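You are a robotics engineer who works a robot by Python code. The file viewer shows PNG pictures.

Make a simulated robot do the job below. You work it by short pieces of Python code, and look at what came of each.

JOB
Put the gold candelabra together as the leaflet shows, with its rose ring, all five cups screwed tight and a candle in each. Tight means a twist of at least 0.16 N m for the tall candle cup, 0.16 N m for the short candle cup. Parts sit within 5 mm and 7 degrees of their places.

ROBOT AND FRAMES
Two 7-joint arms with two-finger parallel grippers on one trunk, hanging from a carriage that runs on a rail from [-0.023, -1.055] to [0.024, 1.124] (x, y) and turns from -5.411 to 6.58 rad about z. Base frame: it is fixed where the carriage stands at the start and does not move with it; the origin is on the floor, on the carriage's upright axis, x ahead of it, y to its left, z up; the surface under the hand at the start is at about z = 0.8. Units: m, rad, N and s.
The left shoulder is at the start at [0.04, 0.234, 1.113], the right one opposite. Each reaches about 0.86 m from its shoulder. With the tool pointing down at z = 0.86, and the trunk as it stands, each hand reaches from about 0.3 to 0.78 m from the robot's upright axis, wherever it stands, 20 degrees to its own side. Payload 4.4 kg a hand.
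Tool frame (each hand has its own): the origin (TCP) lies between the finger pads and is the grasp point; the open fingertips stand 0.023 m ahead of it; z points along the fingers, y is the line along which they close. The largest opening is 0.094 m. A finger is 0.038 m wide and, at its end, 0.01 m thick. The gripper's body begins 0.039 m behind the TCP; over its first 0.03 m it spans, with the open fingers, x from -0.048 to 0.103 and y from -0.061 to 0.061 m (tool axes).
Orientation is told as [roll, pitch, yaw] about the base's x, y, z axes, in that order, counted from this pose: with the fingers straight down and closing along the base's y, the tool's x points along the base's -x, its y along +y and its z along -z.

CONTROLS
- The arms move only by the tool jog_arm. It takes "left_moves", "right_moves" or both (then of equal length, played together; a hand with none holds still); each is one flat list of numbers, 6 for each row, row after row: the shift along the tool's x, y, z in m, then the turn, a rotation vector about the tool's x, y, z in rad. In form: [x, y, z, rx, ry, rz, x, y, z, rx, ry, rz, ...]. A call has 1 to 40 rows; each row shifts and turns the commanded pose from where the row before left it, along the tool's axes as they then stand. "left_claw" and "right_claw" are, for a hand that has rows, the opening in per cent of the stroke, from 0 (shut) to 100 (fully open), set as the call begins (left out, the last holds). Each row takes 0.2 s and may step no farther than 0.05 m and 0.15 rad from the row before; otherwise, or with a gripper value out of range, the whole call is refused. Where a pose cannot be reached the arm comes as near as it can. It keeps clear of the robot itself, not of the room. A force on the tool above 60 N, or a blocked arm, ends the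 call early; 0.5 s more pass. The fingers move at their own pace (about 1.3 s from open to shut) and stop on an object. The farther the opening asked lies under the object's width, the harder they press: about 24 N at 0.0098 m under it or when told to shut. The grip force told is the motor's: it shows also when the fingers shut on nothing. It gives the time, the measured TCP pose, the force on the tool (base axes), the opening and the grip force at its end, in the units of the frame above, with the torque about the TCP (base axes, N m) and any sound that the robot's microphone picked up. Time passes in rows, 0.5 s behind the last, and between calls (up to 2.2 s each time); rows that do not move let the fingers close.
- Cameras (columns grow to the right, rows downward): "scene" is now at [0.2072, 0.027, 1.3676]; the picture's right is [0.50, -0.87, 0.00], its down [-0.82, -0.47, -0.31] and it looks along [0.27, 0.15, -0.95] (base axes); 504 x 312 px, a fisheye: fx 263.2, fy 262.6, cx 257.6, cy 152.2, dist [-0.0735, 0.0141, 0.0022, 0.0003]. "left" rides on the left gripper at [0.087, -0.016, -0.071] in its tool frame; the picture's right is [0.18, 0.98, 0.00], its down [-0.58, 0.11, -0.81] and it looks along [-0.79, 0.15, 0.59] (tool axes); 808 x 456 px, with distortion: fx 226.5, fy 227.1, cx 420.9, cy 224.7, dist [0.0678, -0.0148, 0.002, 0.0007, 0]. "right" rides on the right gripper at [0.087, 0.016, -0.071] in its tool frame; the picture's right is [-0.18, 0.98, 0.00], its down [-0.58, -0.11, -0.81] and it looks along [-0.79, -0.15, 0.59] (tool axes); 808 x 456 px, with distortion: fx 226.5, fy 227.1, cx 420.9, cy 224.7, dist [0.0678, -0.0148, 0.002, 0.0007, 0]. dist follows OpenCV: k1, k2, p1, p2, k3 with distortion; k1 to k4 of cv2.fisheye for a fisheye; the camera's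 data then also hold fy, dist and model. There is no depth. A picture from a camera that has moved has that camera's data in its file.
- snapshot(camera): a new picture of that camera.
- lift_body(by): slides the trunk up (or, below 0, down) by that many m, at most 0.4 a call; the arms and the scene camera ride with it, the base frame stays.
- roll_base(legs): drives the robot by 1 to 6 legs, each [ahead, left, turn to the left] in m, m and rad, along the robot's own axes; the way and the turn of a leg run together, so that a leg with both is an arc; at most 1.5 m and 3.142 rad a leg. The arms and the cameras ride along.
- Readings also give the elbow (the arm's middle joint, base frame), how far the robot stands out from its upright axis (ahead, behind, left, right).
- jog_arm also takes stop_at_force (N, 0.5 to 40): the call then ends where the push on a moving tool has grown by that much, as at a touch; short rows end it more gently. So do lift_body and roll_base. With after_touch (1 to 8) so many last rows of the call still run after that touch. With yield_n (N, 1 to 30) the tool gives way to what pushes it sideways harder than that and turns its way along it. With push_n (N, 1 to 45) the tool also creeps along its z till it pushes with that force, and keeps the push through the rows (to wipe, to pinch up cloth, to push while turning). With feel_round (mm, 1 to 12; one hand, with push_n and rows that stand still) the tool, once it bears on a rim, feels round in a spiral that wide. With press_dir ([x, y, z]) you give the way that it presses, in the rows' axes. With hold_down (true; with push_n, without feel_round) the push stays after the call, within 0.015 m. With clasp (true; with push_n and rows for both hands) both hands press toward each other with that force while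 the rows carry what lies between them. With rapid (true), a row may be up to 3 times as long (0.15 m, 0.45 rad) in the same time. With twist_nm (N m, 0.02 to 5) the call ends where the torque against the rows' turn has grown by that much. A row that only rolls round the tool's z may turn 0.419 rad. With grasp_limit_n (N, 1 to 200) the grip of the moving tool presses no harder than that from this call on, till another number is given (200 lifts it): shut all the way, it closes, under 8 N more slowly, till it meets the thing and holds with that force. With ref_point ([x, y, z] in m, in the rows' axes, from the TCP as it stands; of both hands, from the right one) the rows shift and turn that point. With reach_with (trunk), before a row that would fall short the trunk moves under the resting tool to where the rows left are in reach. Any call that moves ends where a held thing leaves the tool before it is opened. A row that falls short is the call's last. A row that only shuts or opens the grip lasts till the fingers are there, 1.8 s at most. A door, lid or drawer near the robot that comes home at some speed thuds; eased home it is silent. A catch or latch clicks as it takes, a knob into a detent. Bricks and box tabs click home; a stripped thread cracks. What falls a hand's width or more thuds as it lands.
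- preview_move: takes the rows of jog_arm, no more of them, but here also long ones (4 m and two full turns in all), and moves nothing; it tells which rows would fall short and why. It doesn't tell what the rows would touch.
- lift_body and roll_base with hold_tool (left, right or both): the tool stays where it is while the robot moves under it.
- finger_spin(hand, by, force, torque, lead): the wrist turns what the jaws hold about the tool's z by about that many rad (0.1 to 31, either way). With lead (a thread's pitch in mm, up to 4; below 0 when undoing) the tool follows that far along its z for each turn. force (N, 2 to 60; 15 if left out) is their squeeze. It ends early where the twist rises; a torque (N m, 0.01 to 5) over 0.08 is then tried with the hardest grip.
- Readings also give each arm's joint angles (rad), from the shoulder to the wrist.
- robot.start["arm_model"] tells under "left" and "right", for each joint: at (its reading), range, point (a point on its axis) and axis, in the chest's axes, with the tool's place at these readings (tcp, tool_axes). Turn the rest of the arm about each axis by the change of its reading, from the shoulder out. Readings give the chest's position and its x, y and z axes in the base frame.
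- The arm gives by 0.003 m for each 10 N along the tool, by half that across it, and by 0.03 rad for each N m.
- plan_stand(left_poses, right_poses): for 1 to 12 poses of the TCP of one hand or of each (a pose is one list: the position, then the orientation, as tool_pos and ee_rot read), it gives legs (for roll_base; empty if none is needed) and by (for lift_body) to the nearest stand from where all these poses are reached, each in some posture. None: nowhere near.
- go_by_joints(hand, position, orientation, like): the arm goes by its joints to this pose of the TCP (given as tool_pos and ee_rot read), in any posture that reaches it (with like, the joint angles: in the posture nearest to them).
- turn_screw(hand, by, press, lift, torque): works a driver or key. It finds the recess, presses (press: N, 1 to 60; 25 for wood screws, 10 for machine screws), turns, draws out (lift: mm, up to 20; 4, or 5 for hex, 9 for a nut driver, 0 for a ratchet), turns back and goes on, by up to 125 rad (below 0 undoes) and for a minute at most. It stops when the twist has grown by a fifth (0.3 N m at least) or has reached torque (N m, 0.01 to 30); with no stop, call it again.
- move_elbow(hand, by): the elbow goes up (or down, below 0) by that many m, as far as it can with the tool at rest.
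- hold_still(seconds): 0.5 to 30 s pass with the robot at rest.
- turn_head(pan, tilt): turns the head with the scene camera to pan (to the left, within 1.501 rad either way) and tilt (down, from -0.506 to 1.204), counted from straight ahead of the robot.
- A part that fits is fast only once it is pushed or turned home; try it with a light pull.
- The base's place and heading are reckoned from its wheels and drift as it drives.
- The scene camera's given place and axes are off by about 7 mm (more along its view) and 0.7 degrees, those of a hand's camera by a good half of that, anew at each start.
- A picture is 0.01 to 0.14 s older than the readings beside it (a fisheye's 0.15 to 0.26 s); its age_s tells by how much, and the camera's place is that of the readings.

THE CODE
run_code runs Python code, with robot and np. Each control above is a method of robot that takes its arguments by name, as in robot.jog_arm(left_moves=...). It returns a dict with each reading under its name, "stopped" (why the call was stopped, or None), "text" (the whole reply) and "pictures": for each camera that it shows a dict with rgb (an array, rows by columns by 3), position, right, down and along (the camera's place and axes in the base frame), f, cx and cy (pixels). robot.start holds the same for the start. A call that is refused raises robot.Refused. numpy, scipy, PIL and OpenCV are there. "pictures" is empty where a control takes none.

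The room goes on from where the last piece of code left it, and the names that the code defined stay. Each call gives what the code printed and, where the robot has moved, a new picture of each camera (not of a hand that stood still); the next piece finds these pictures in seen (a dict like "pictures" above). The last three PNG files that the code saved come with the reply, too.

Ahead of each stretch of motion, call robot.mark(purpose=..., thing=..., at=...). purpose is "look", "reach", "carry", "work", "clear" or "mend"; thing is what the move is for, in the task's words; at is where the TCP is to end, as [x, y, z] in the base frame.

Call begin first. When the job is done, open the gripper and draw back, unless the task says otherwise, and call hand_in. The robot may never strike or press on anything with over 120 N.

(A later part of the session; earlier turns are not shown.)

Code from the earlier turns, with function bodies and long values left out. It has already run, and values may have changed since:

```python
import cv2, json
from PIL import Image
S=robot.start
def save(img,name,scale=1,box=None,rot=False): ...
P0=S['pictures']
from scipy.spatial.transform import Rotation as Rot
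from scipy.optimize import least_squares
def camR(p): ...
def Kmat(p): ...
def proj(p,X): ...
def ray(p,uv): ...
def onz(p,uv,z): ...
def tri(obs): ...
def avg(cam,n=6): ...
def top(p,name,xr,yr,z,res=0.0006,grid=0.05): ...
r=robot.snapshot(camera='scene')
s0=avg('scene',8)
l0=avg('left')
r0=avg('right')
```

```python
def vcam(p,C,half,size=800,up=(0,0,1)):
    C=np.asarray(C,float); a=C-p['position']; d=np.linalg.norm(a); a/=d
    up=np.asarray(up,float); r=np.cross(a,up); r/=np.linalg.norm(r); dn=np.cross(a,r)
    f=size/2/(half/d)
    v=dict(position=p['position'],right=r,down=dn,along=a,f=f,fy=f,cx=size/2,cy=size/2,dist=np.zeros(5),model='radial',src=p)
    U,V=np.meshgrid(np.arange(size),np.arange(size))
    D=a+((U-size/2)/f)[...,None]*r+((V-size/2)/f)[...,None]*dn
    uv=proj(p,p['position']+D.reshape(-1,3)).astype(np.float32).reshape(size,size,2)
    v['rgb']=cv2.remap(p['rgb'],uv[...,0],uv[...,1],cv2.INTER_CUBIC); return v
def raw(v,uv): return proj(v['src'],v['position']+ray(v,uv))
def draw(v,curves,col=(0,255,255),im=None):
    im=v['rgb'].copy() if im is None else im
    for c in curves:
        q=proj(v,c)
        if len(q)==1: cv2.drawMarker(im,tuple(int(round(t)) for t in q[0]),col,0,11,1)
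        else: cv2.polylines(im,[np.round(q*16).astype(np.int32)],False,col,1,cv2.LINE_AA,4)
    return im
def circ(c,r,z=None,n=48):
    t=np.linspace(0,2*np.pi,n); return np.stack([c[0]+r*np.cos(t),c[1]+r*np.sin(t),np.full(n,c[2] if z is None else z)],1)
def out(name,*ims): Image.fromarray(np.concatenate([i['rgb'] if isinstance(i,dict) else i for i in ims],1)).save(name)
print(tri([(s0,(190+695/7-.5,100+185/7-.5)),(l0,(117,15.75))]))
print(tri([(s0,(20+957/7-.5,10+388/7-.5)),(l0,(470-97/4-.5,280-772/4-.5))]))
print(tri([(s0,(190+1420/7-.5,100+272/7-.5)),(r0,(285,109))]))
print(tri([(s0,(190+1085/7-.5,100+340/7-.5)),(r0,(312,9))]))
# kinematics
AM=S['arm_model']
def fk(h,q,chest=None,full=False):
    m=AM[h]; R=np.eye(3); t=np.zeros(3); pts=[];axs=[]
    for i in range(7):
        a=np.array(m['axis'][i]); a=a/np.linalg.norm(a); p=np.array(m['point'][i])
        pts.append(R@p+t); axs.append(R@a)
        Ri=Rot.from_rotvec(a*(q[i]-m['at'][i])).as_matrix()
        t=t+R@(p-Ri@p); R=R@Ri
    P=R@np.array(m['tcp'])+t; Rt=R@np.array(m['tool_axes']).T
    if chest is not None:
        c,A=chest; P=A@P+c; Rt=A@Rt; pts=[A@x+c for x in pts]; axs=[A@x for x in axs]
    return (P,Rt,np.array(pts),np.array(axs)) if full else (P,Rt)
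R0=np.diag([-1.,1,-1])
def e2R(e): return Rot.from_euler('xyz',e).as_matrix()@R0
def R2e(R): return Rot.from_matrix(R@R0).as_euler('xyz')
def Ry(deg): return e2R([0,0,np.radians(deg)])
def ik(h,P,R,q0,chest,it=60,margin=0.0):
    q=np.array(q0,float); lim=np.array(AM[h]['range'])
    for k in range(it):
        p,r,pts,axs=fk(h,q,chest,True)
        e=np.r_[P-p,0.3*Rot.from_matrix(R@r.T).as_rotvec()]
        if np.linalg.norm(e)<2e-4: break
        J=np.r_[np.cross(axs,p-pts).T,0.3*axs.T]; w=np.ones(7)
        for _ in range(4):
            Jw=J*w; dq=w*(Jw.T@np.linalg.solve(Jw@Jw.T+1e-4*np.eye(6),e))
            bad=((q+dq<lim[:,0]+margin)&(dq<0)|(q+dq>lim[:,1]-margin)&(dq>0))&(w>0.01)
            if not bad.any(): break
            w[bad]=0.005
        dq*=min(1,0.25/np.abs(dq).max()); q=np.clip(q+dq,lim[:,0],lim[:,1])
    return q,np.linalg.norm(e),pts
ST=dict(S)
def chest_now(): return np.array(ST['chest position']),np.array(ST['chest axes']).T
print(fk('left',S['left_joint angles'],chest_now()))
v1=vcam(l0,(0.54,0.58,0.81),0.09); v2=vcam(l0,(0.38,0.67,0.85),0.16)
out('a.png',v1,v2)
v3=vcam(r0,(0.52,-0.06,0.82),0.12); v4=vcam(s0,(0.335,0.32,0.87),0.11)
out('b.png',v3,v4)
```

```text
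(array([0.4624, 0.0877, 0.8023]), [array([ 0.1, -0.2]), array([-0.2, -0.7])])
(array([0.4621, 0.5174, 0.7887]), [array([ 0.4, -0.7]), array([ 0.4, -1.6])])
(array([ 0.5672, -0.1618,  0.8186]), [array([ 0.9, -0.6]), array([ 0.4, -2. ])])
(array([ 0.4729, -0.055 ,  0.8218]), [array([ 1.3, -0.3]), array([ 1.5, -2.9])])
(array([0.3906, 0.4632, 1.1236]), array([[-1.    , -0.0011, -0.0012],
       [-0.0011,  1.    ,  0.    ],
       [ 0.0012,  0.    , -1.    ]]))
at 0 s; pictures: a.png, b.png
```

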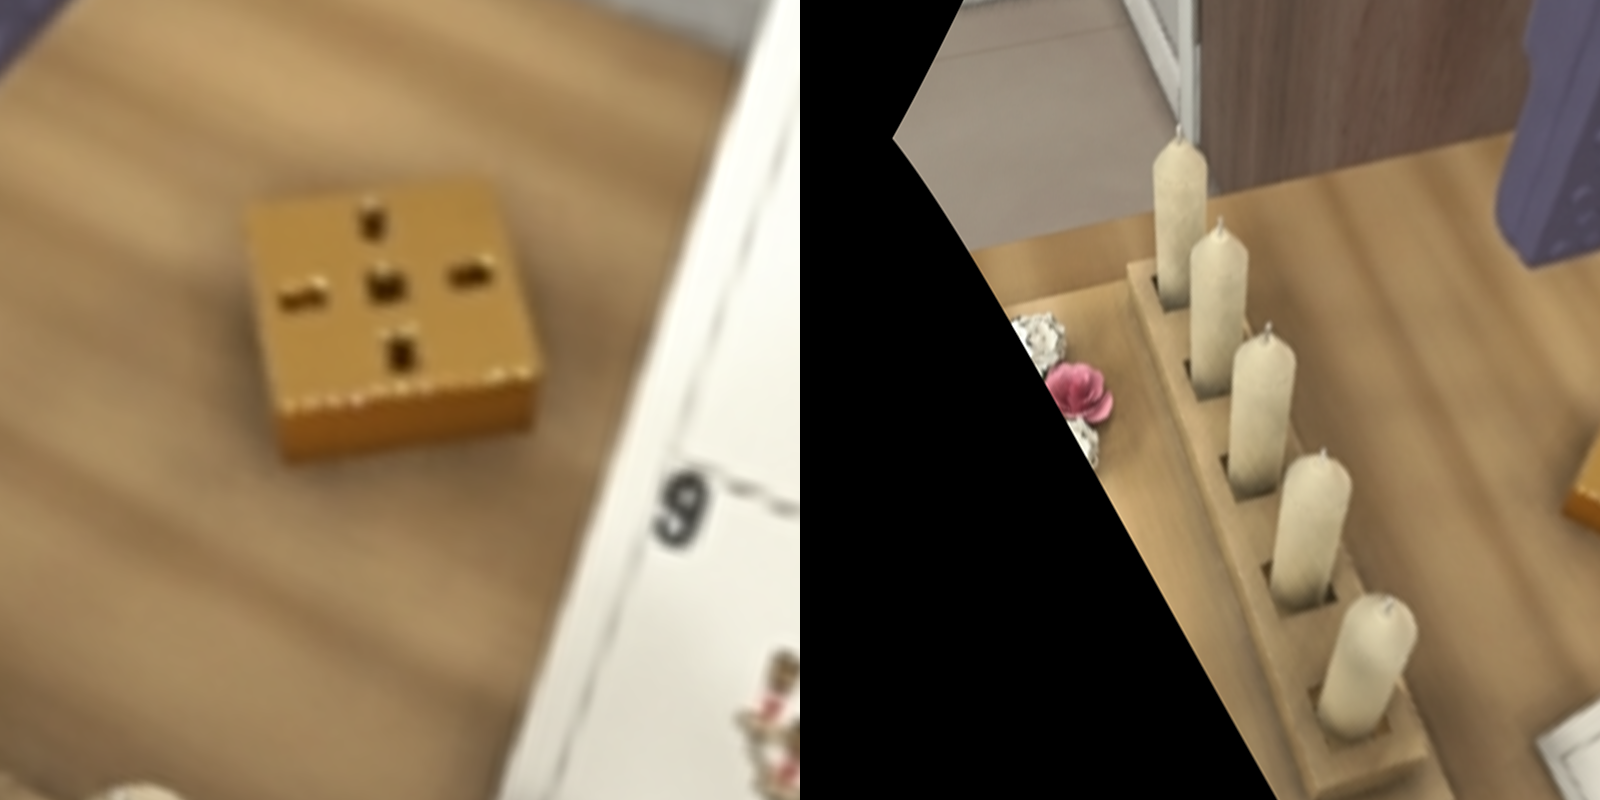

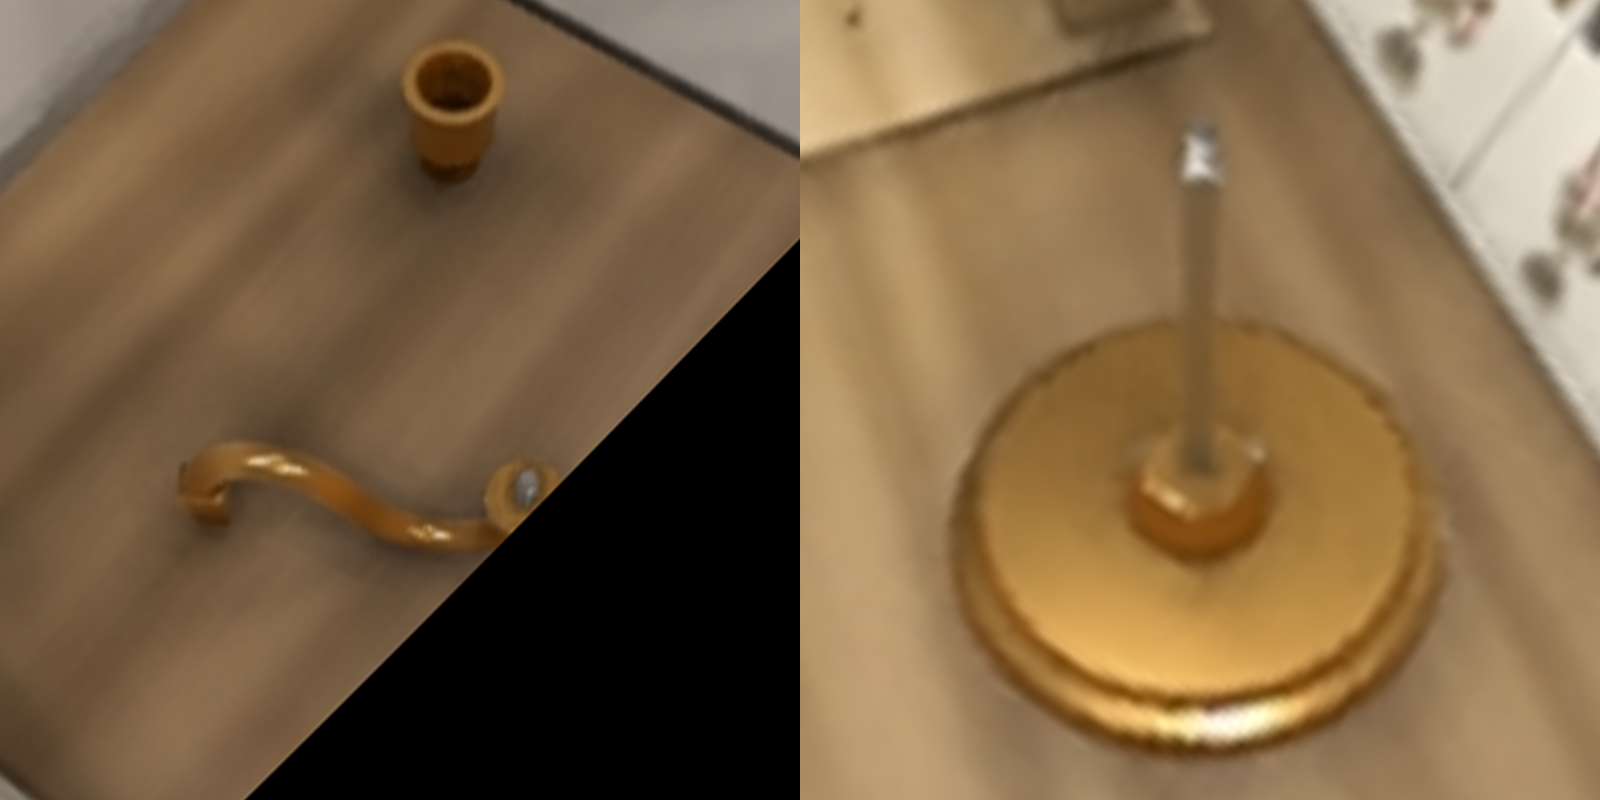

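```python
def sp(x,y): return (20+x/7-.5,10+y/7-.5)
print('ring',onz(s0,sp(452,517),0.82))
print('vase foot',onz(s0,sp(318,678),0.80),'top',ray(s0,sp(243,600)))
print('ball',onz(s0,sp(573,960),0.815))
print('tall foot',onz(s0,sp(258,985),0.795))
print('base',onz(s0,sp(1112,800),0.815),onz(s0,sp(1100,765),0.835))
for nm,uv in dict(table_corner=sp(130,830),tray1=sp(198,785),tray2=sp(465,1080),tray3=sp(910,460)).items(): print(nm,onz(s0,uv,0.797))
for z in (0.92,0.94,0.96,0.98): print('rod top',onz(s0,sp(950,530),z))
for z in (0.85,0.86,0.87,0.88): print('vase top',onz(s0,sp(243,600),z),'tall top',onz(s0,sp(148,915),z))
va=vcam(s0,(0.29,0.70,0.82),0.08); vb=vcam(s0,(0.17,0.73,0.83),0.08)
out('a.png',va,vb)
va=vcam(s0,(0.17,0.46,0.815),0.05); vb=vcam(s0,(0.05,0.66,0.83),0.08)
out('b.png',va,vb)
def box_tool(P,R,lo,hi):
    c=np.array([[x,y,z] for x in (lo[0],hi[0]) for y in (lo[1],hi[1]) for z in (lo[2],hi[2])])@R.T+P
    return [c[[0,1,3,2,0]],c[[4,5,7,6,4]],c[[0,4]],c[[1,5]],c[[2,6]],c[[3,7]]]
P=np.array(S['right_tool_pos']); R=e2R(S['right_ee_rot'])
v=vcam(s0,P+[0,0,0.03],0.13,1000)
out('c.png',draw(v,box_tool(P,R,(-.048,-.061,-.069),(.103,.061,-.039))+[P[None],(P+R@[0.087,.016,-.071])[None]]))
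```

```text
ring [[0.2907 0.7018 0.82  ]]
vase foot [[0.1944 0.7411 0.8   ]] top [[-0.0091  0.8204 -0.5717]]
ball [[0.1749 0.4797 0.815 ]]
tall foot [[0.0688 0.6605 0.795 ]]
base [[0.3327 0.3175 0.815 ]] [[0.3366 0.3187 0.835 ]]
table_corner [[0.0703 0.82   0.797 ]]
tray1 [[0.1139 0.7851 0.797 ]]
tray2 [[0.1071 0.5117 0.797 ]]
tray3 [[0.4179 0.504  0.797 ]]
rod top [[0.3575 0.3685 0.92  ]]
rod top [[0.3508 0.3533 0.94  ]]
rod top [[0.344 0.338 0.96 ]]
rod top [[0.3373 0.3228 0.98  ]]
vase top [[0.1989 0.7697 0.85  ]] tall top [[0.0635 0.6969 0.85  ]]
vase top [[0.1991 0.7554 0.86  ]] tall top [[0.0663 0.6839 0.86  ]]
vase top [[0.1993 0.741  0.87  ]] tall top [[0.0691 0.671  0.87  ]]
vase top [[0.1994 0.7267 0.88  ]] tall top [[0.0719 0.658  0.88  ]]
at 0 s; pictures: a.png, b.png, c.png
```

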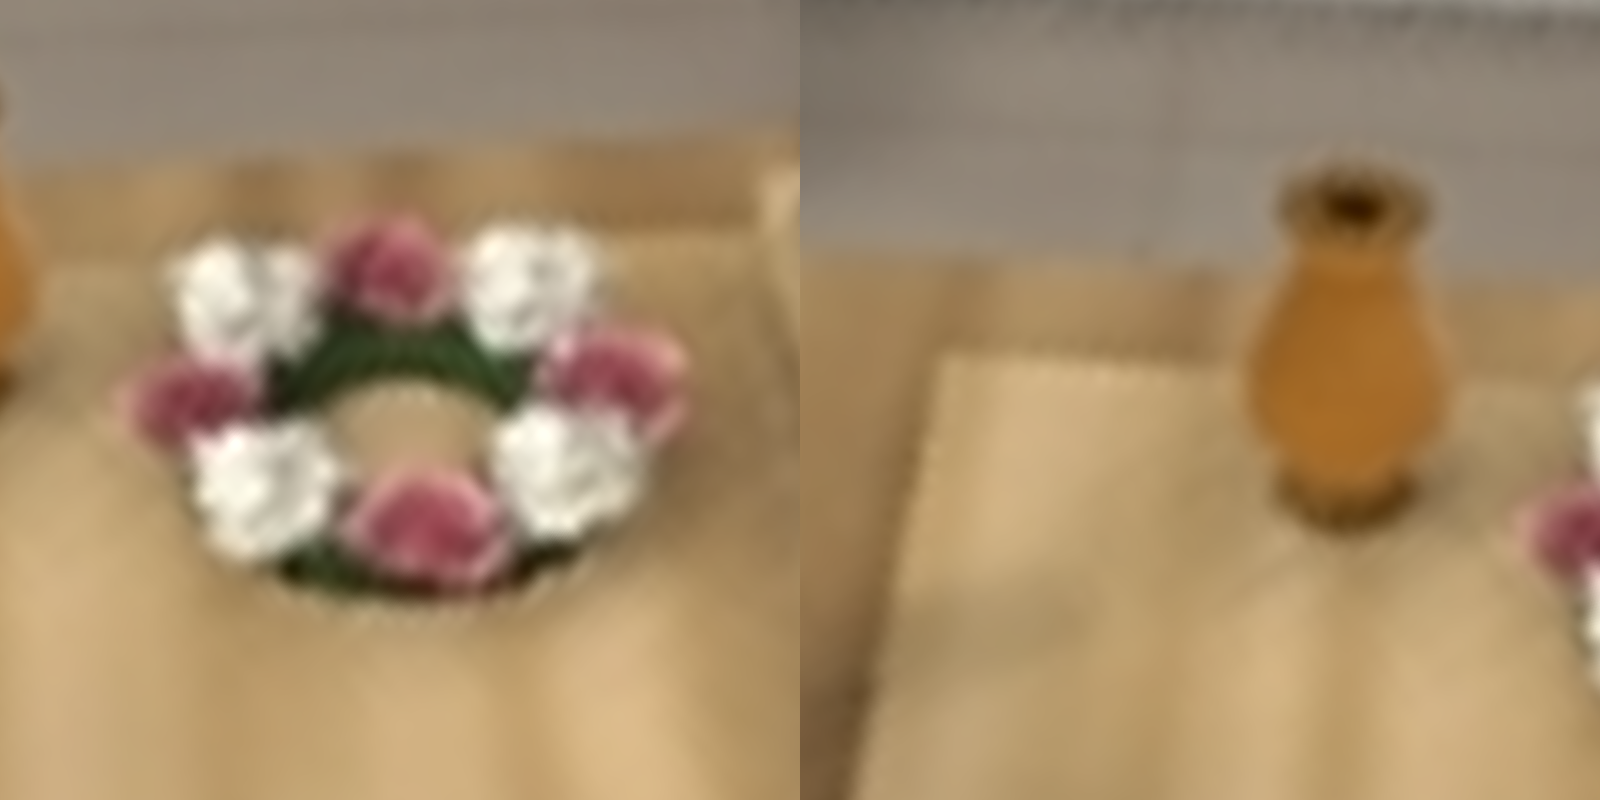

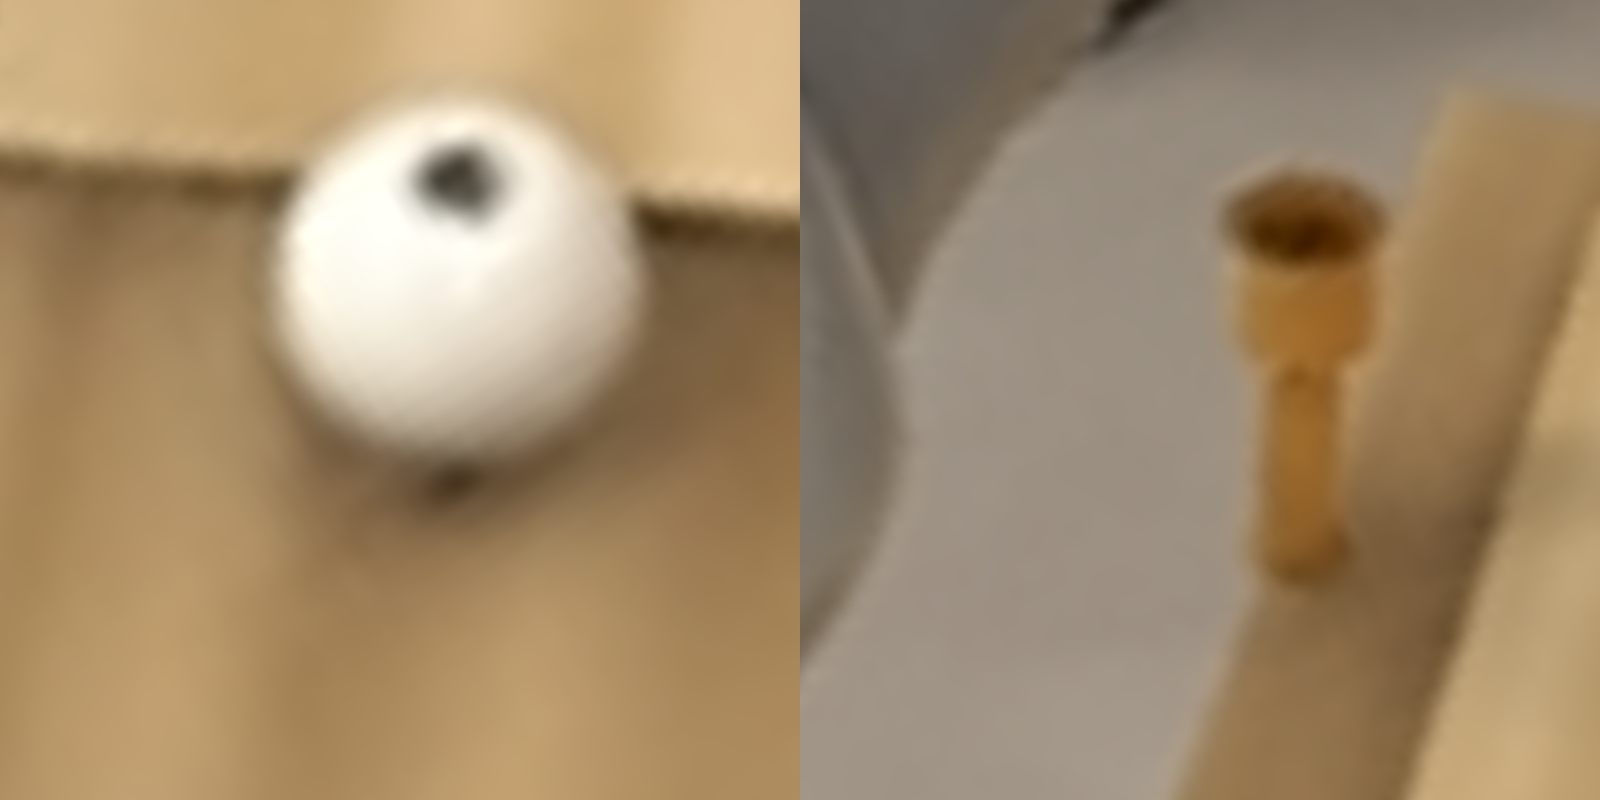

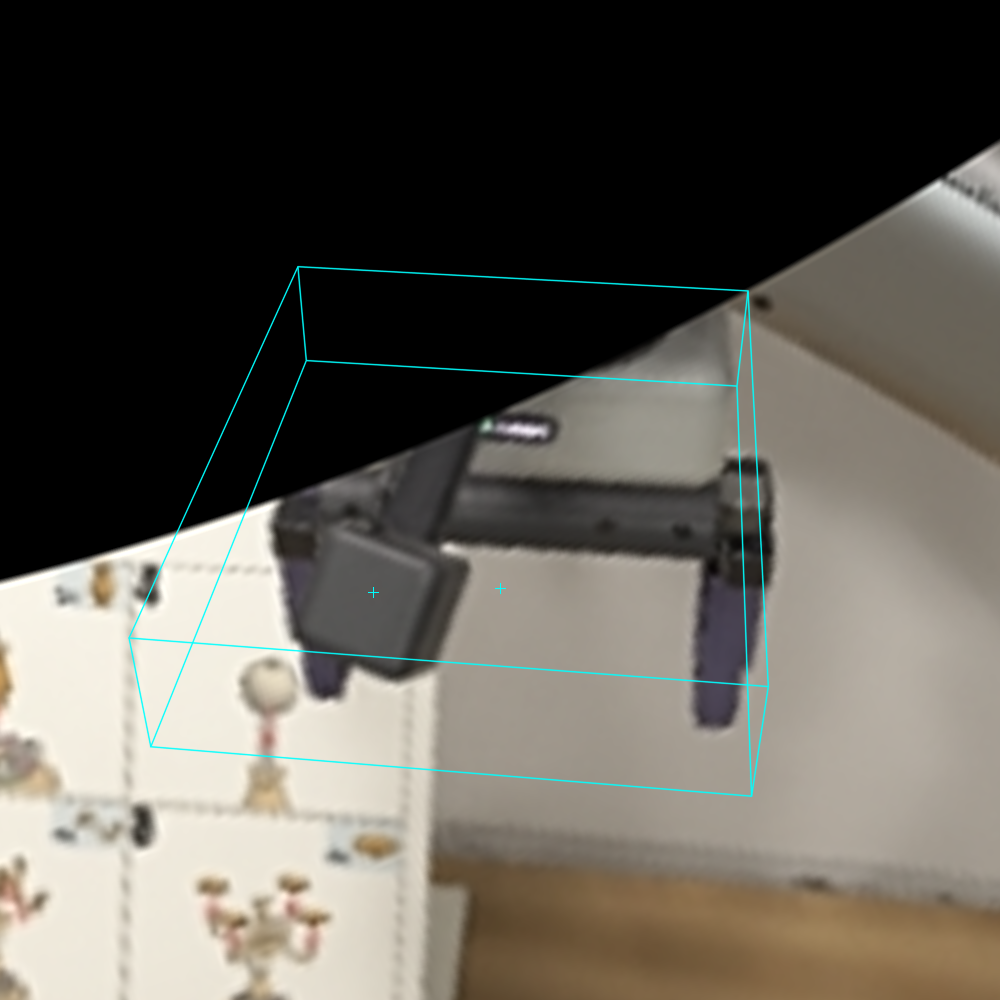

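```python
def tag(p,st,h):
    p['hand']=h; p['P']=np.array(st[h+'_tool_pos']); p['R']=e2R(st[h+'_ee_rot']); p['w']=st[h+'_gripper_width']; return p
tag(l0,S,'left'); tag(r0,S,'right')
for p in (l0,r0): print(p['R'].T@(p['position']-p['P']), (p['R'].T@camR(p)).T)
def plane_view(p,O,ex,ey,half,size=800,grid=0.01):
    t=(np.arange(size)-size/2)*2*half/size; U,V=np.meshgrid(t,t)
    X=O+U[...,None]*ex+V[...,None]*ey
    uv=proj(p,X.reshape(-1,3)).astype(np.float32).reshape(size,size,2)
    im=cv2.remap(p['rgb'],uv[...,0],uv[...,1],cv2.INTER_CUBIC)
    if grid:
        n=int(half/grid)
        for i in range(-n,n+1):
            for j in range(-n,n+1):
                cv2.drawMarker(im,(int(round(size/2+i*grid*size/2/half)),int(round(size/2+j*grid*size/2/half))),(0,255,255) if (i or j) else (255,0,0),0,7,1)
    return im
def bright(p,g=0.6):
    q=dict(p); q['rgb']=(255*(p['rgb']/255.)**g).astype(np.uint8); return q
for p,nm in((l0,'a.png'),(r0,'b.png')):
    R=p['R'];P=p['P']
    out(nm,*[plane_view(bright(p),P+R[:,1]*s*0.047,R[:,0],R[:,2],0.05) for s in(-1,1)])
```

```text
[ 0.086  -0.0168 -0.0706] [[ 0.1865  0.9824  0.0011]
 [-0.5819  0.1113 -0.8056]
 [-0.7916  0.1497  0.5924]]
[ 0.0878  0.016  -0.0708] [[-0.1845  0.9828  0.0027]
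 [-0.5813 -0.1069 -0.8066]
 [-0.7925 -0.1504  0.5911]]
at 0 s; pictures: a.png, b.png
```

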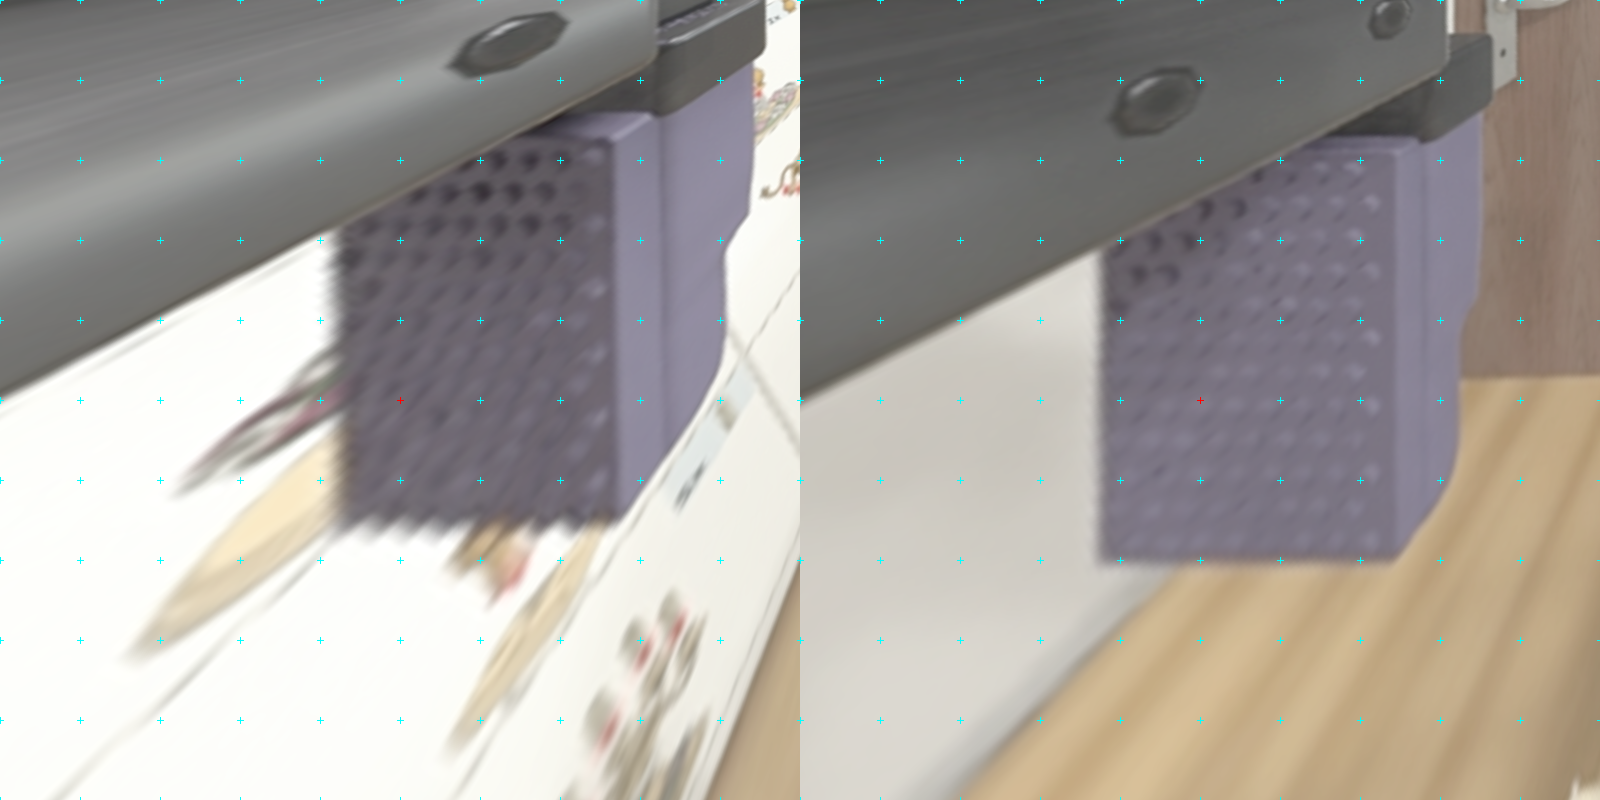

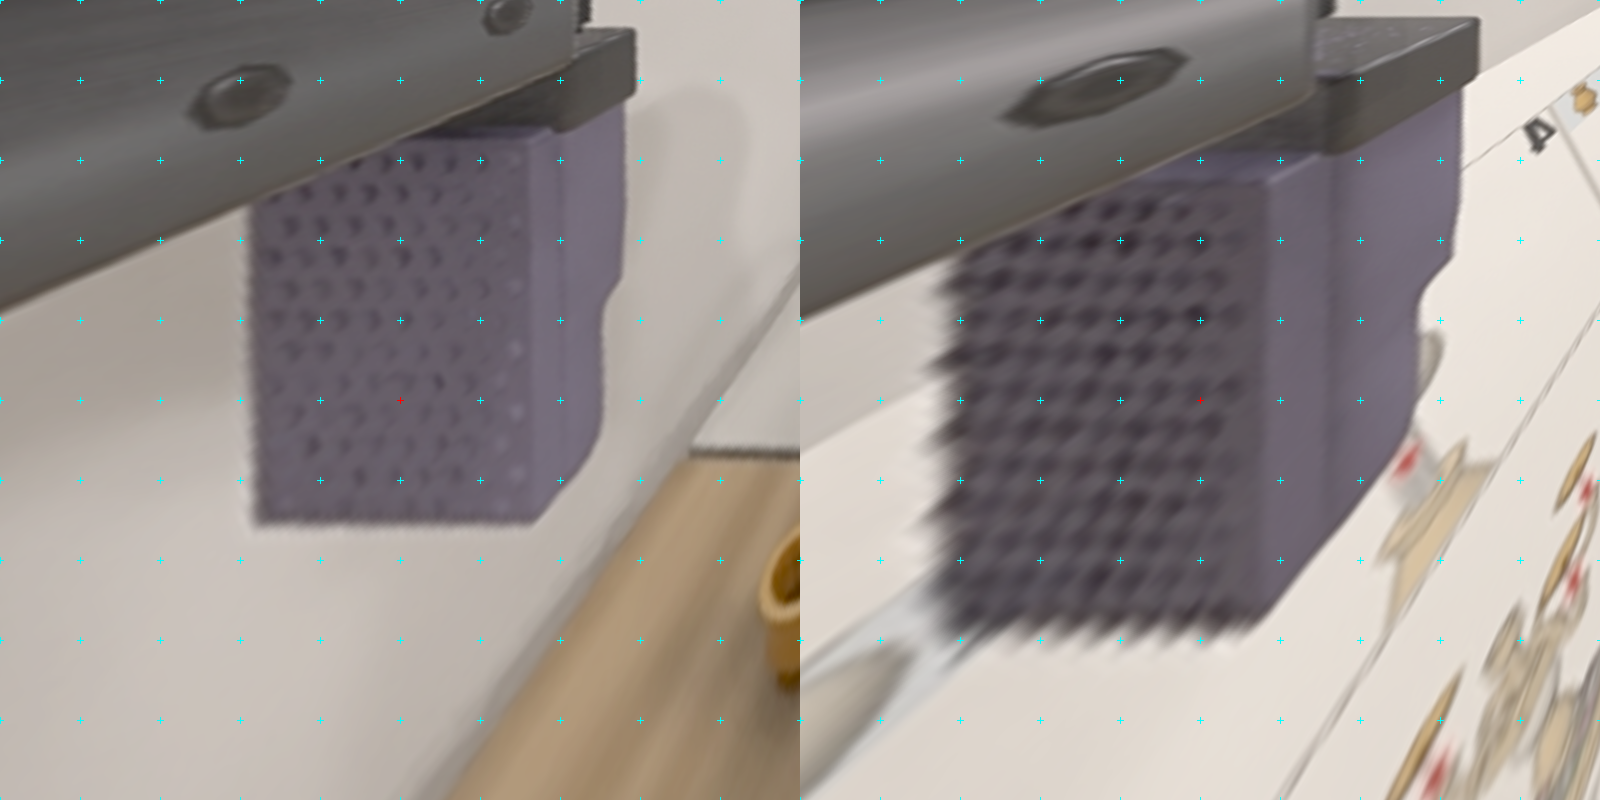

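```python
def nomR(h):
    s=1 if h=='left' else -1
    M=np.array([[0.185*s,0.9827,0],[-0.5817,0.109*s,-0.806],[-0.792,0.149*s,0.592]]).T
    u,_,vt=np.linalg.svd(M); return u@vt
NOM={h:(np.array([0.087,-0.016 if h=='left' else 0.016,-0.071]),nomR(h)) for h in('left','right')}
CAL={'left':np.zeros(6),'right':np.zeros(6)}
def cam(p,c=None):
    if 'hand' not in p: return p
    h=p['hand']; c=CAL[h] if c is None else c
    t,M=NOM[h]; M=p['R']@Rot.from_rotvec(c[3:]).as_matrix()@M
    q=dict(p); q['position']=p['P']+p['R']@(t+c[:3]); q['right'],q['down'],q['along']=M.T; return q
padobs=[]
for p,pts in((l0,{-1:[(335,530),(620,520),(612,140)],1:[(300,563),(597,560),(593,153)]}),(r0,{-1:[(253,525),(535,523),(529,142)],1:[(140,637),(462,622),(468,182)]})):
    for s,L in pts.items():
        for k,(u,v) in enumerate(L):
            X=p['P']+p['R']@np.array([(u-400)/8000,s*0.047,(v-400)/8000]); padobs.append((p,s,k,proj(p,X)[0]))
def padres(c,g):
    o=[]
    for p,s,k,uv in padobs:
        X=[(-g[0],0.023),(g[0],0.023),(g[0],g[1])][k]
        o+=list(proj(cam(p,c[p['hand']]),p['P']+p['R']@np.array([X[0],s*(p['w']/2+g[2]),X[1]]))[0]-uv)
    return np.array(o)
def f(x):
    c={'left':x[:6],'right':x[6:12]}
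    return np.r_[padres(c,x[12:])/0.5,x[:3]/.004,x[3:6]/.007,x[6:9]/.004,x[9:12]/.007,x[14]/0.0005]
s=least_squares(f,np.r_[np.zeros(12),0.019,-0.029,0]); print(s.x[:6],s.x[6:12],s.x[12:]); print(np.round(s.fun[:24]*.5,1))
print(np.sqrt(np.diag(np.linalg.inv(s.jac.T@s.jac))))
CAL['left']=s.x[:6].copy(); CAL['right']=s.x[6:12].copy()
ims=[]
for p in(l0,r0):
    q=cam(p); P,R=p['P'],p['R']; v=vcam(bright(q),P+R@[0,0,-0.02],0.11,900,up=R[:,2])
    cs=[]
    for sg in(-1,1): cs+=box_tool(P,R,(-.0185,sg*.047,-.028),(.0185,sg*.057,.023))
    ims.append(draw(v,cs+box_tool(P,R,(-.025,-.055,-.06),(.025,.055,-.039))))
out('a.png',*ims)
```

```text
[-0.0073 -0.      0.0047 -0.0008 -0.0058 -0.0005] [ 0.0056  0.002   0.0035 -0.0071 -0.0048  0.0022] [ 0.0182 -0.0273  0.0003]
[-0.1  0.1  0.6 -0.1 -0.3  0.2  0.2 -0.2 -0.3  0.3  0.  -0.3 -0.2 -0.5  0.1 -0.1 -0.   0.2  0.6  0.9 -0.3 -0.1 -0.1 -0.3]
[0.0008 0.0004 0.0009 0.0024 0.0038 0.003  0.001  0.0005 0.001  0.0025 0.0042 0.0034 0.0002 0.0005 0.0005]
at 0 s; pictures: a.png
```

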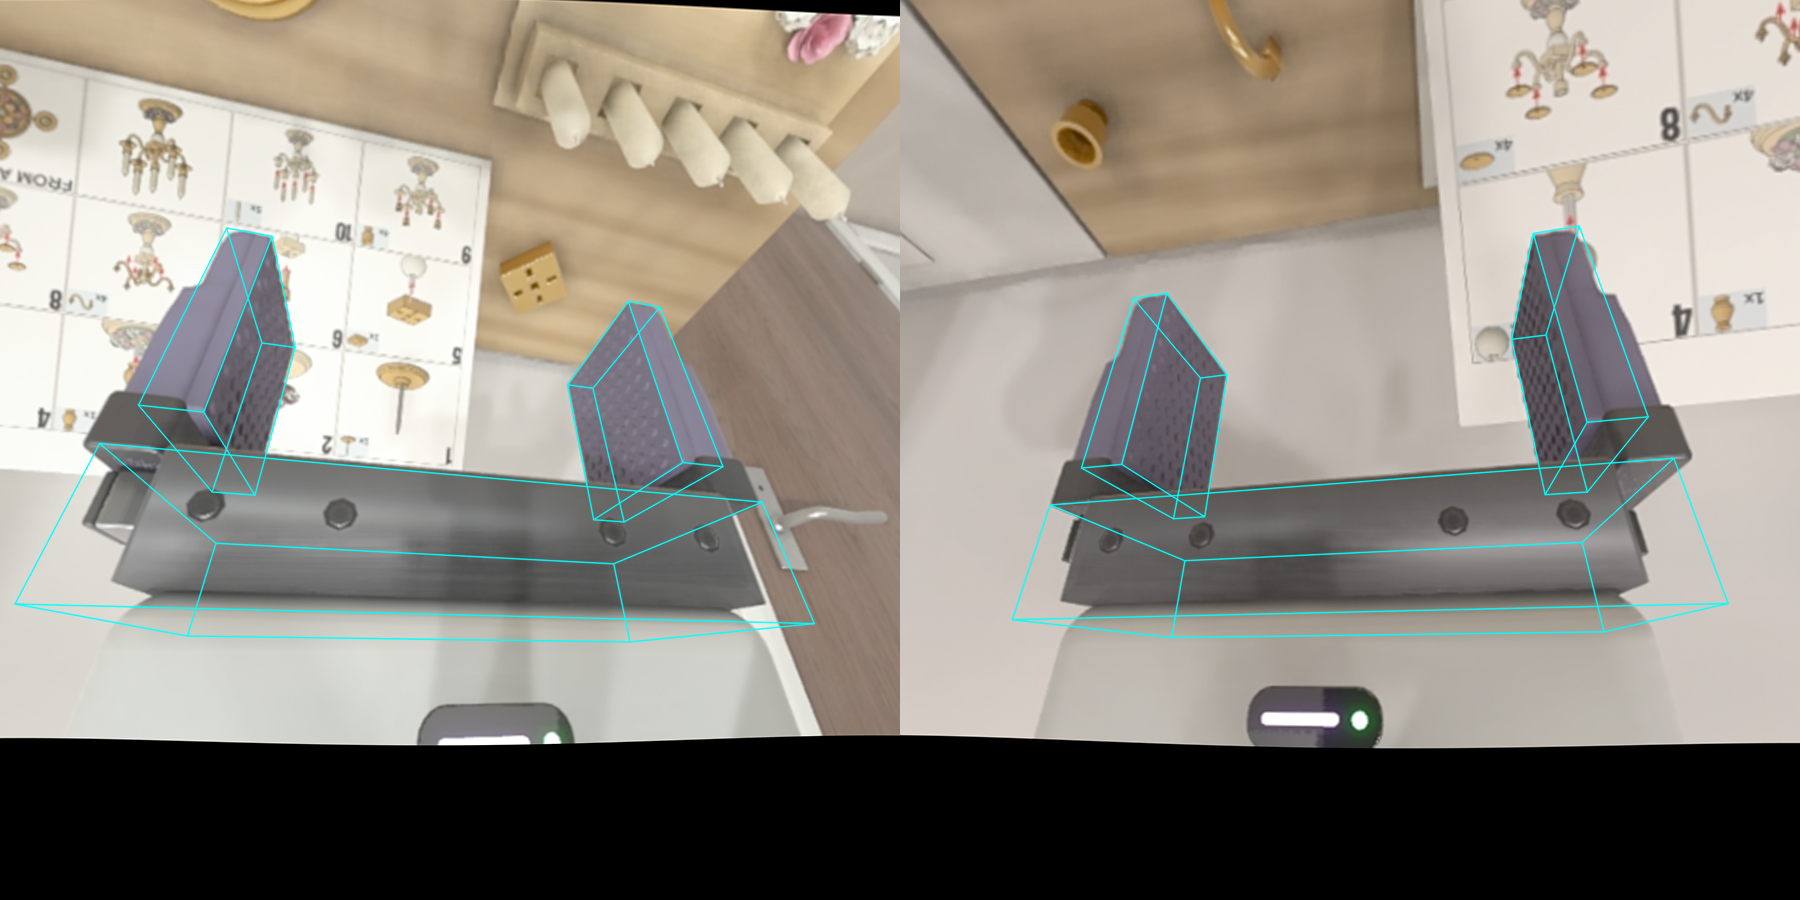

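```python
vs=[]
for p in(l0,r0):
    q=cam(p); P,R=p['P'],p['R']; v=vcam(bright(q),P+R@[0,0,-0.02],0.11,900,up=R[:,2])
    v=dict(v); v['position']=R.T@(v['position']-P)
    for k in('right','down','along'): v[k]=R.T@v[k]
    vs.append(v)
for nm,a,b in(('back-',(112,581),(1061-900,600)),('back+',(765,609),(1648-900,581)),('front-',(166,447),(1087-900,500)),('front+',(733,497),(1616-900,461)),('s1',(205,505),(1111-900,540)),('s2',(340,514),(1201-900,535)),('s3',(613,532),(1453-900,521)),('s4',(707,539),(1574-900,513)),('led',(551,742),(1359-900,720))):
    print(nm,tri([(vs[0],a),(vs[1],b)]))
def Rt(fdeg,tilt,up=True):
    """tool leans so that it points toward azimuth fdeg; camera on the upper side if up"""
    f=np.array([np.cos(np.radians(fdeg)),np.sin(np.radians(fdeg)),0]); t=np.radians(tilt); Z=np.array([0,0,1.])
    z=f*np.sin(t)-Z*np.cos(t); x=(f*np.cos(t)+Z*np.sin(t))*(1 if up else -1)
    return np.stack([x,np.cross(z,x),z],1)
rng=np.random.default_rng(0)
def scan(h,P,R,chest,q0=None,n=0):
    q0=ST[h+'_joint angles'] if q0 is None else q0
    q,e,pts=ik(h,np.array(P),R,q0,chest,it=120,margin=0.05); return q,e,pts
for lift in(0,0.15):
  ch=(np.array([0,0,1.1124+lift]),np.eye(3))
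  for fd in(45,90,135):
    q,e,pts=scan('left',[0.25,0.69,0.835],Rt(fd,46),ch); print(lift,'pick',fd,np.round(q,2),round(e,3),pts[3])
  for fd in(-90,-45,0,45,90):
    q,e,pts=scan('left',[0.335,0.32,0.85],Rt(fd,46),ch); print(lift,'place',fd,np.round(q,2),round(e,3),pts[3])
```

```text
back- (array([ 0.0244, -0.0467, -0.057 ]), [array([ 0.2, -0.8]), array([-0.1,  0.6])])
back+ (array([ 0.0253,  0.0462, -0.0576]), [array([-0.9, -3.8]), array([1. , 4.4])])
front- (array([ 0.0252, -0.0466, -0.0388]), [array([-0. , -0.2]), array([0. , 0.1])])
front+ (array([ 0.0274,  0.046 , -0.0398]), [array([0. , 0.1]), array([-0. , -0.2])])
s1 (array([ 0.0252, -0.039 , -0.047 ]), [array([ 0. , -0.5]), array([0. , 0.4])])
s2 (array([ 0.0256, -0.0212, -0.0471]), [array([ 0. , -0.4]), array([0. , 0.4])])
s3 (array([ 0.0263,  0.0213, -0.0474]), [array([-0. , -0.2]), array([0. , 0.2])])
s4 (array([ 0.0262,  0.0388, -0.0473]), [array([-0.2, -1. ]), array([0.2, 1.1])])
led (array([ 0.0274,  0.0065, -0.0737]), [array([-0.1, -1.1]), array([-0.1,  0.9])])
0 pick 45 [ 1.33  2.03 -1.97  2.02  0.34 -0.64 -1.57] 0.0 [-0.1     0.5825  1.1339]
0 pick 90 [ 1.29  1.82 -1.87  2.    0.57 -1.35 -1.03] 0.0 [-0.0254  0.6044  1.1213]
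0 pick 135 [ 1.35  1.63 -1.85  1.73  1.03 -1.74 -0.59] 0.0 [0.0445 0.61   1.1027]
0 place -90 [ 1.26  1.52 -1.74  2.16  2.14 -0.81  1.78] 0.0 [0.0874 0.6066 1.0919]
0 place -45 [ 0.57  1.72 -1.31  2.33  2.24 -0.07  2.  ] 0.053 [0.0326 0.6092 1.1389]
0 place 0 [ 2.18  2.57 -2.57  2.3   1.54 -0.49  2.36] 0.193 [-0.1952  0.4526  0.9167]
0 place 45 [ 1.7   0.9  -2.44  2.51  0.53 -1.77 -0.54] 0.019 [0.2899 0.5149 1.1213]
0 place 90 [ 1.57  0.86 -2.12  2.35  1.16 -1.99 -0.  ] 0.0 [0.3049 0.5005 1.0962]
0.15 pick 45 [ 1.2   1.64 -2.33  1.72 -0.32 -0.66 -0.65] 0.0 [0.0289 0.6096 1.2437]
0.15 pick 90 [ 1.06  1.5  -2.07  1.71  0.45 -1.12 -0.61] 0.0 [0.0781 0.6063 1.2238]
0.15 pick 135 [ 1.09  1.36 -1.99  1.44  1.1  -1.37 -0.42] 0.0 [0.1276 0.5949 1.2022]
0.15 place -90 [ 0.99  1.29 -1.82  1.87  2.27 -0.58  1.41] 0.0 [0.1456 0.5863 1.1832]
0.15 place -45 [ 1.3   1.31 -2.35  2.1   2.41  0.27  1.78] 0.0 [0.1485 0.5902 1.2092]
0.15 place 0 [ 0.83  1.23 -1.91  2.26  2.81  1.07  1.85] 0.0 [0.1463 0.5772 1.1512]
0.15 place 45 [ 1.1   0.92 -2.16  2.23  0.16 -1.73 -0.63] 0.0 [0.254  0.5157 1.1347]
0.15 place 90 [ 1.11  0.8  -2.    2.04  0.81 -1.91 -0.08] 0.0 [0.2875 0.4824 1.1265]
at 0 s; pictures: none, as the robot has not moved
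```

```python
from scipy.spatial.transform import Slerp
CMD={h:(np.array(S[h+'_tool_pos']),e2R(S[h+'_ee_rot'])) for h in('left','right')}
LOG=[]
def pose(h): return np.array(ST[h+'_tool_pos']),e2R(ST[h+'_ee_rot'])
def upd(r,h=None,quiet=False):
    for k,v in r.items():
        if k not in('pictures',): ST[k]=v
    if not quiet:
        hs=('left','right') if h is None else (h,)
        print('t',r.get('time'),'stopped:',r.get('stopped'),'chest',r.get('chest position'))
        for g in hs: print(' ',g,r[g+'_tool_pos'],r[g+'_ee_rot'],'F',r[g+'_ft_force'],'T',r[g+'_torque'],'w',r[g+'_gripper_width'],r[g+'_gripper_force'],'q',r[g+'_joint angles'])
        known=('left_','right_','time','trunk travel','robot x','stands out','chest ','head pan')
        ex=[l for l in r['text'].split('\n') if l and not l.startswith(known)]
        if ex: print('  >>',' | '.join(ex))
    return r
def resync(h): CMD[h]=pose(h)
def path(start,wps,v=0.04,w=0.13,smooth=2):
    W=[start]+[(np.array(a[0],float),a[1]) for a in wps]; s=[0]
    for i,(a,b) in enumerate(zip(W[:-1],W[1:])):
        vv=wps[i][2] if len(wps[i])>2 else v
        s.append(s[-1]+max(np.linalg.norm(b[0]-a[0])/vv,Rot.from_matrix(b[1]@a[1].T).magnitude()/w,1e-3))
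    s=np.array(s); n=max(1,int(np.ceil(s[-1]-1e-6))); s*=n/s[-1]; K=10
    t=np.linspace(0,n,n*K+1); Ps=np.stack([np.interp(t,s,[a[0][i] for a in W]) for i in range(3)],1)
    Q=Slerp(s,Rot.from_matrix([a[1] for a in W]))(np.clip(t,0,s[-1])).as_quat()
    for i in range(1,len(Q)):
        if Q[i]@Q[i-1]<0: Q[i]*=-1
    A=np.c_[Ps,Q]
    if smooth:
        m=smooth*K; A=np.r_[np.repeat(A[:1],m,0),A,np.repeat(A[-1:],m,0)]
        A=np.stack([np.convolve(A[:,i],np.ones(m+1)/(m+1),'valid') for i in range(7)],1)
    A=A[K::K]
    return [(a[:3],Rot.from_quat(a[3:]).as_matrix()) for a in A]
def rows(start,ps):
    o=[];P,R=start
    for p,r in ps:
        o+=list(R.T@(p-P))+list(Rot.from_matrix(R.T@r).as_rotvec()); P,R=p,r
    return [float(x) for x in o]
def sim(h,ps,every=4):
    q=ST[h+'_joint angles']; ch=chest_now()
    for i,(p,r) in enumerate(ps):
        q,e,pts=ik(h,p,r,q,ch,margin=0.02)
        if i%every==0 or i==len(ps)-1 or e>1e-3: print(i,p,np.round(q,2),round(e,4),'elbow',np.round(pts[3],2))
def pv(h,wps,dosim=True,**k):
    ps=path(CMD[h],wps,**k); print(len(ps),'rows')
    if dosim: sim(h,ps)
    if len(ps)>40: ps=ps[1::2]+[ps[-1]]
    print(robot.preview_move(**{h+'_moves':rows(CMD[h],ps)})['text'])
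def go(h,wps,claw=None,v=0.04,w=0.13,smooth=2,hold=0,quiet=False,**kw):
    ps=path(CMD[h],wps,v,w,smooth) if wps else []
    ps=ps+[ps[-1] if ps else CMD[h]]*hold
    while ps:
        part,ps=ps[:40],ps[40:]
        a={h+'_moves':rows(CMD[h],part)}
        if claw is not None: a[h+'_claw']=float(claw)
        r=robot.jog_arm(**a,**kw); upd(r,h,quiet or bool(ps))
        if r['stopped'] or any(k in kw for k in('push_n','yield_n')):
            resync(h)
            if r['stopped']:
                if ps: print('STOP',r['stopped'])
                break
        else: CMD[h]=part[-1]
    P,R=pose(h)
    if not quiet: print('  err',np.round((P-CMD[h][0])*1000,1),np.round(Rot.from_matrix(R@CMD[h][1].T).as_rotvec(),4))
    return r
def look(h,n=4):
    p=avg(h,n)
    if h!='scene': tag(p,ST,h); p['rep']=(p['position'].copy(),camR(p))
    p['id']=len(LOG); p['t']=ST['time']; p['base']=list(ST['robot x, y, heading']); LOG.append(p); return cam(p)
for p in(l0,r0): p['rep']=(p['position'].copy(),camR(p))
for p in(s0,l0,r0): p['id']=len(LOG); p['t']=0; p['base']=list(S['robot x, y, heading']); LOG.append(p)
robot.mark(purpose='reach',thing='rose ring',at=[0.39,0.463,1.265])
r=upd(robot.lift_body(by=0.14)); resync('left'); resync('right')
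s1=look('scene',6); l1=look('left'); r1=look('right')
Rr=Rt(-45,45)
pv('left',[([0.315,0.735,0.96],Rr)])
```

```text
t 2.5 stopped: None chest [0.0004, 0.0001, 1.2525]
  left [0.3883, 0.4623, 1.2635] [0.001, 0.002, 0.001] F [1.2, 0.7, 0.9] T [-0.03, 0.0, 0.03] w 0.094 0.0 q [1.819, 1.4, -1.33, 1.927, 1.796, -2.009, 0.583]
  right [0.5138, 0.0604, 1.2448] [0.002, 0.0, 0.001] F [-0.5, 1.3, 0.9] T [-0.03, -0.01, -0.02] w 0.0939 0.1 q [1.585, 0.037, -1.126, 1.384, 1.499, -2.012, 1.335]
21 rows
0 [0.3873 0.4661 1.2593] [ 1.81  1.41 -1.33  1.93  1.8  -2.    0.6 ] 0.0001 elbow [0.12 0.6  1.28]
4 [0.3729 0.5197 1.1996] [ 1.71  1.57 -1.41  1.84  1.87 -1.83  0.81] 0.0 elbow [0.07 0.61 1.26]
8 [0.3574 0.5771 1.1357] [ 1.62  1.69 -1.52  1.69  1.98 -1.63  0.98] 0.0 elbow [0.03 0.61 1.25]
12 [0.342  0.6345 1.0718] [ 1.54  1.74 -1.67  1.49  2.17 -1.42  1.11] 0.0 elbow [0.01 0.61 1.25]
16 [0.3266 0.6919 1.0079] [ 1.48  1.72 -1.88  1.26  2.48 -1.23  1.19] 0.0 elbow [0.01 0.61 1.25]
20 [0.315 0.735 0.96 ] [ 1.57  1.65 -2.21  1.05  2.82 -1.14  1.21] 0.0 elbow [0.04 0.61 1.23]
every row is in reach
at 3 s; pictures: scene, right, left
```

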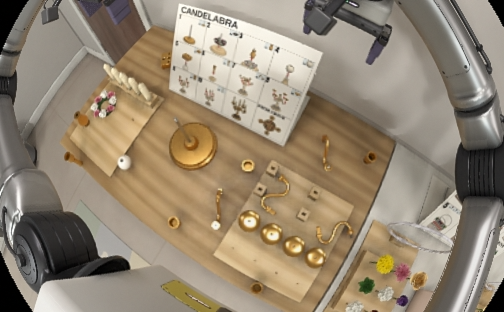

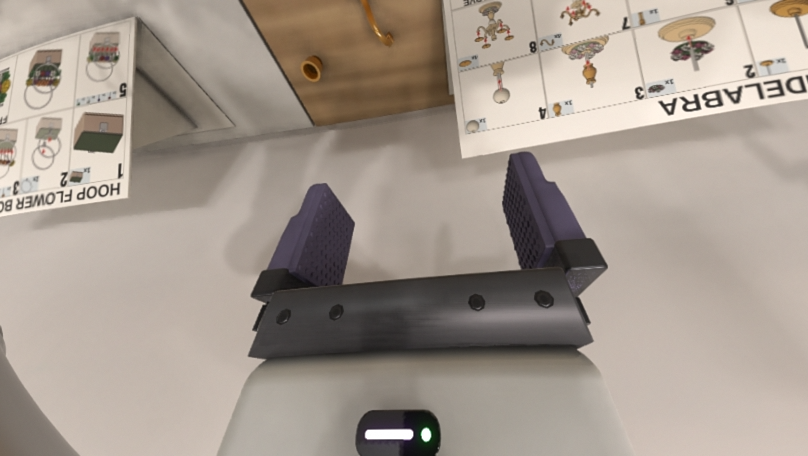

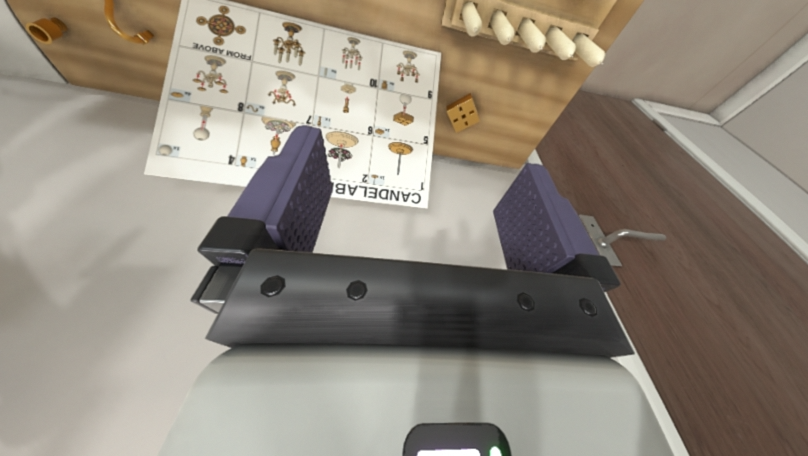

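```python
robot.mark(purpose='reach',thing='rose ring',at=[0.315,0.735,0.96])
P,R=CMD['left']; Pt=np.array([0.315,0.735,0.96])
Rm=Slerp([0,1],Rot.from_matrix([R,Rr]))(0.65).as_matrix()
go('left',[(P+(Pt-P)*0.65,Rm)],claw=55)
l2=look('left')
go('left',[(Pt,Rr)])
l3=look('left'); s2=look('scene')
save(l2['rgb'],'a.png',2); save(l3['rgb'],'b.png',2)
out('c.png',vcam(l3,(0.29,0.70,0.815),0.075,900,up=(1,0,0)),vcam(l2,(0.335,0.32,0.9),0.11,900))
```

```text
t 6.0 stopped: None chest [0.0006, 0.0002, 1.2525]
  left [0.3425, 0.6406, 1.0654] [-0.274, 0.529, 1.408] F [0.7, 0.5, 0.4] T [-0.02, 0.03, -0.01] w 0.0519 0.0 q [1.456, 1.731, -1.623, 1.463, 2.204, -1.395, 1.107]
  >> left joints allow a turn about the tool's z of: [4.189, -1.92]
  err [ 1.8  1.  -0.8] [-0.0027  0.0004  0.0011]
t 8.4 stopped: None chest [0.0006, 0.0002, 1.2525]
  left [0.316, 0.7359, 0.9605] [-0.001, 0.787, 2.354] F [-0.1, 0.3, 0.2] T [0.0, -0.01, -0.03] w 0.0519 0.0 q [1.29, 1.637, -1.969, 1.047, 2.864, -1.134, 1.192]
  >> left joints allow a turn about the tool's z of: [4.189, -1.745]
  err [1.  0.9 0.5] [-0.0006 -0.0016 -0.0015]
at 8 s; pictures: scene, left, a.png, b.png, c.png
```

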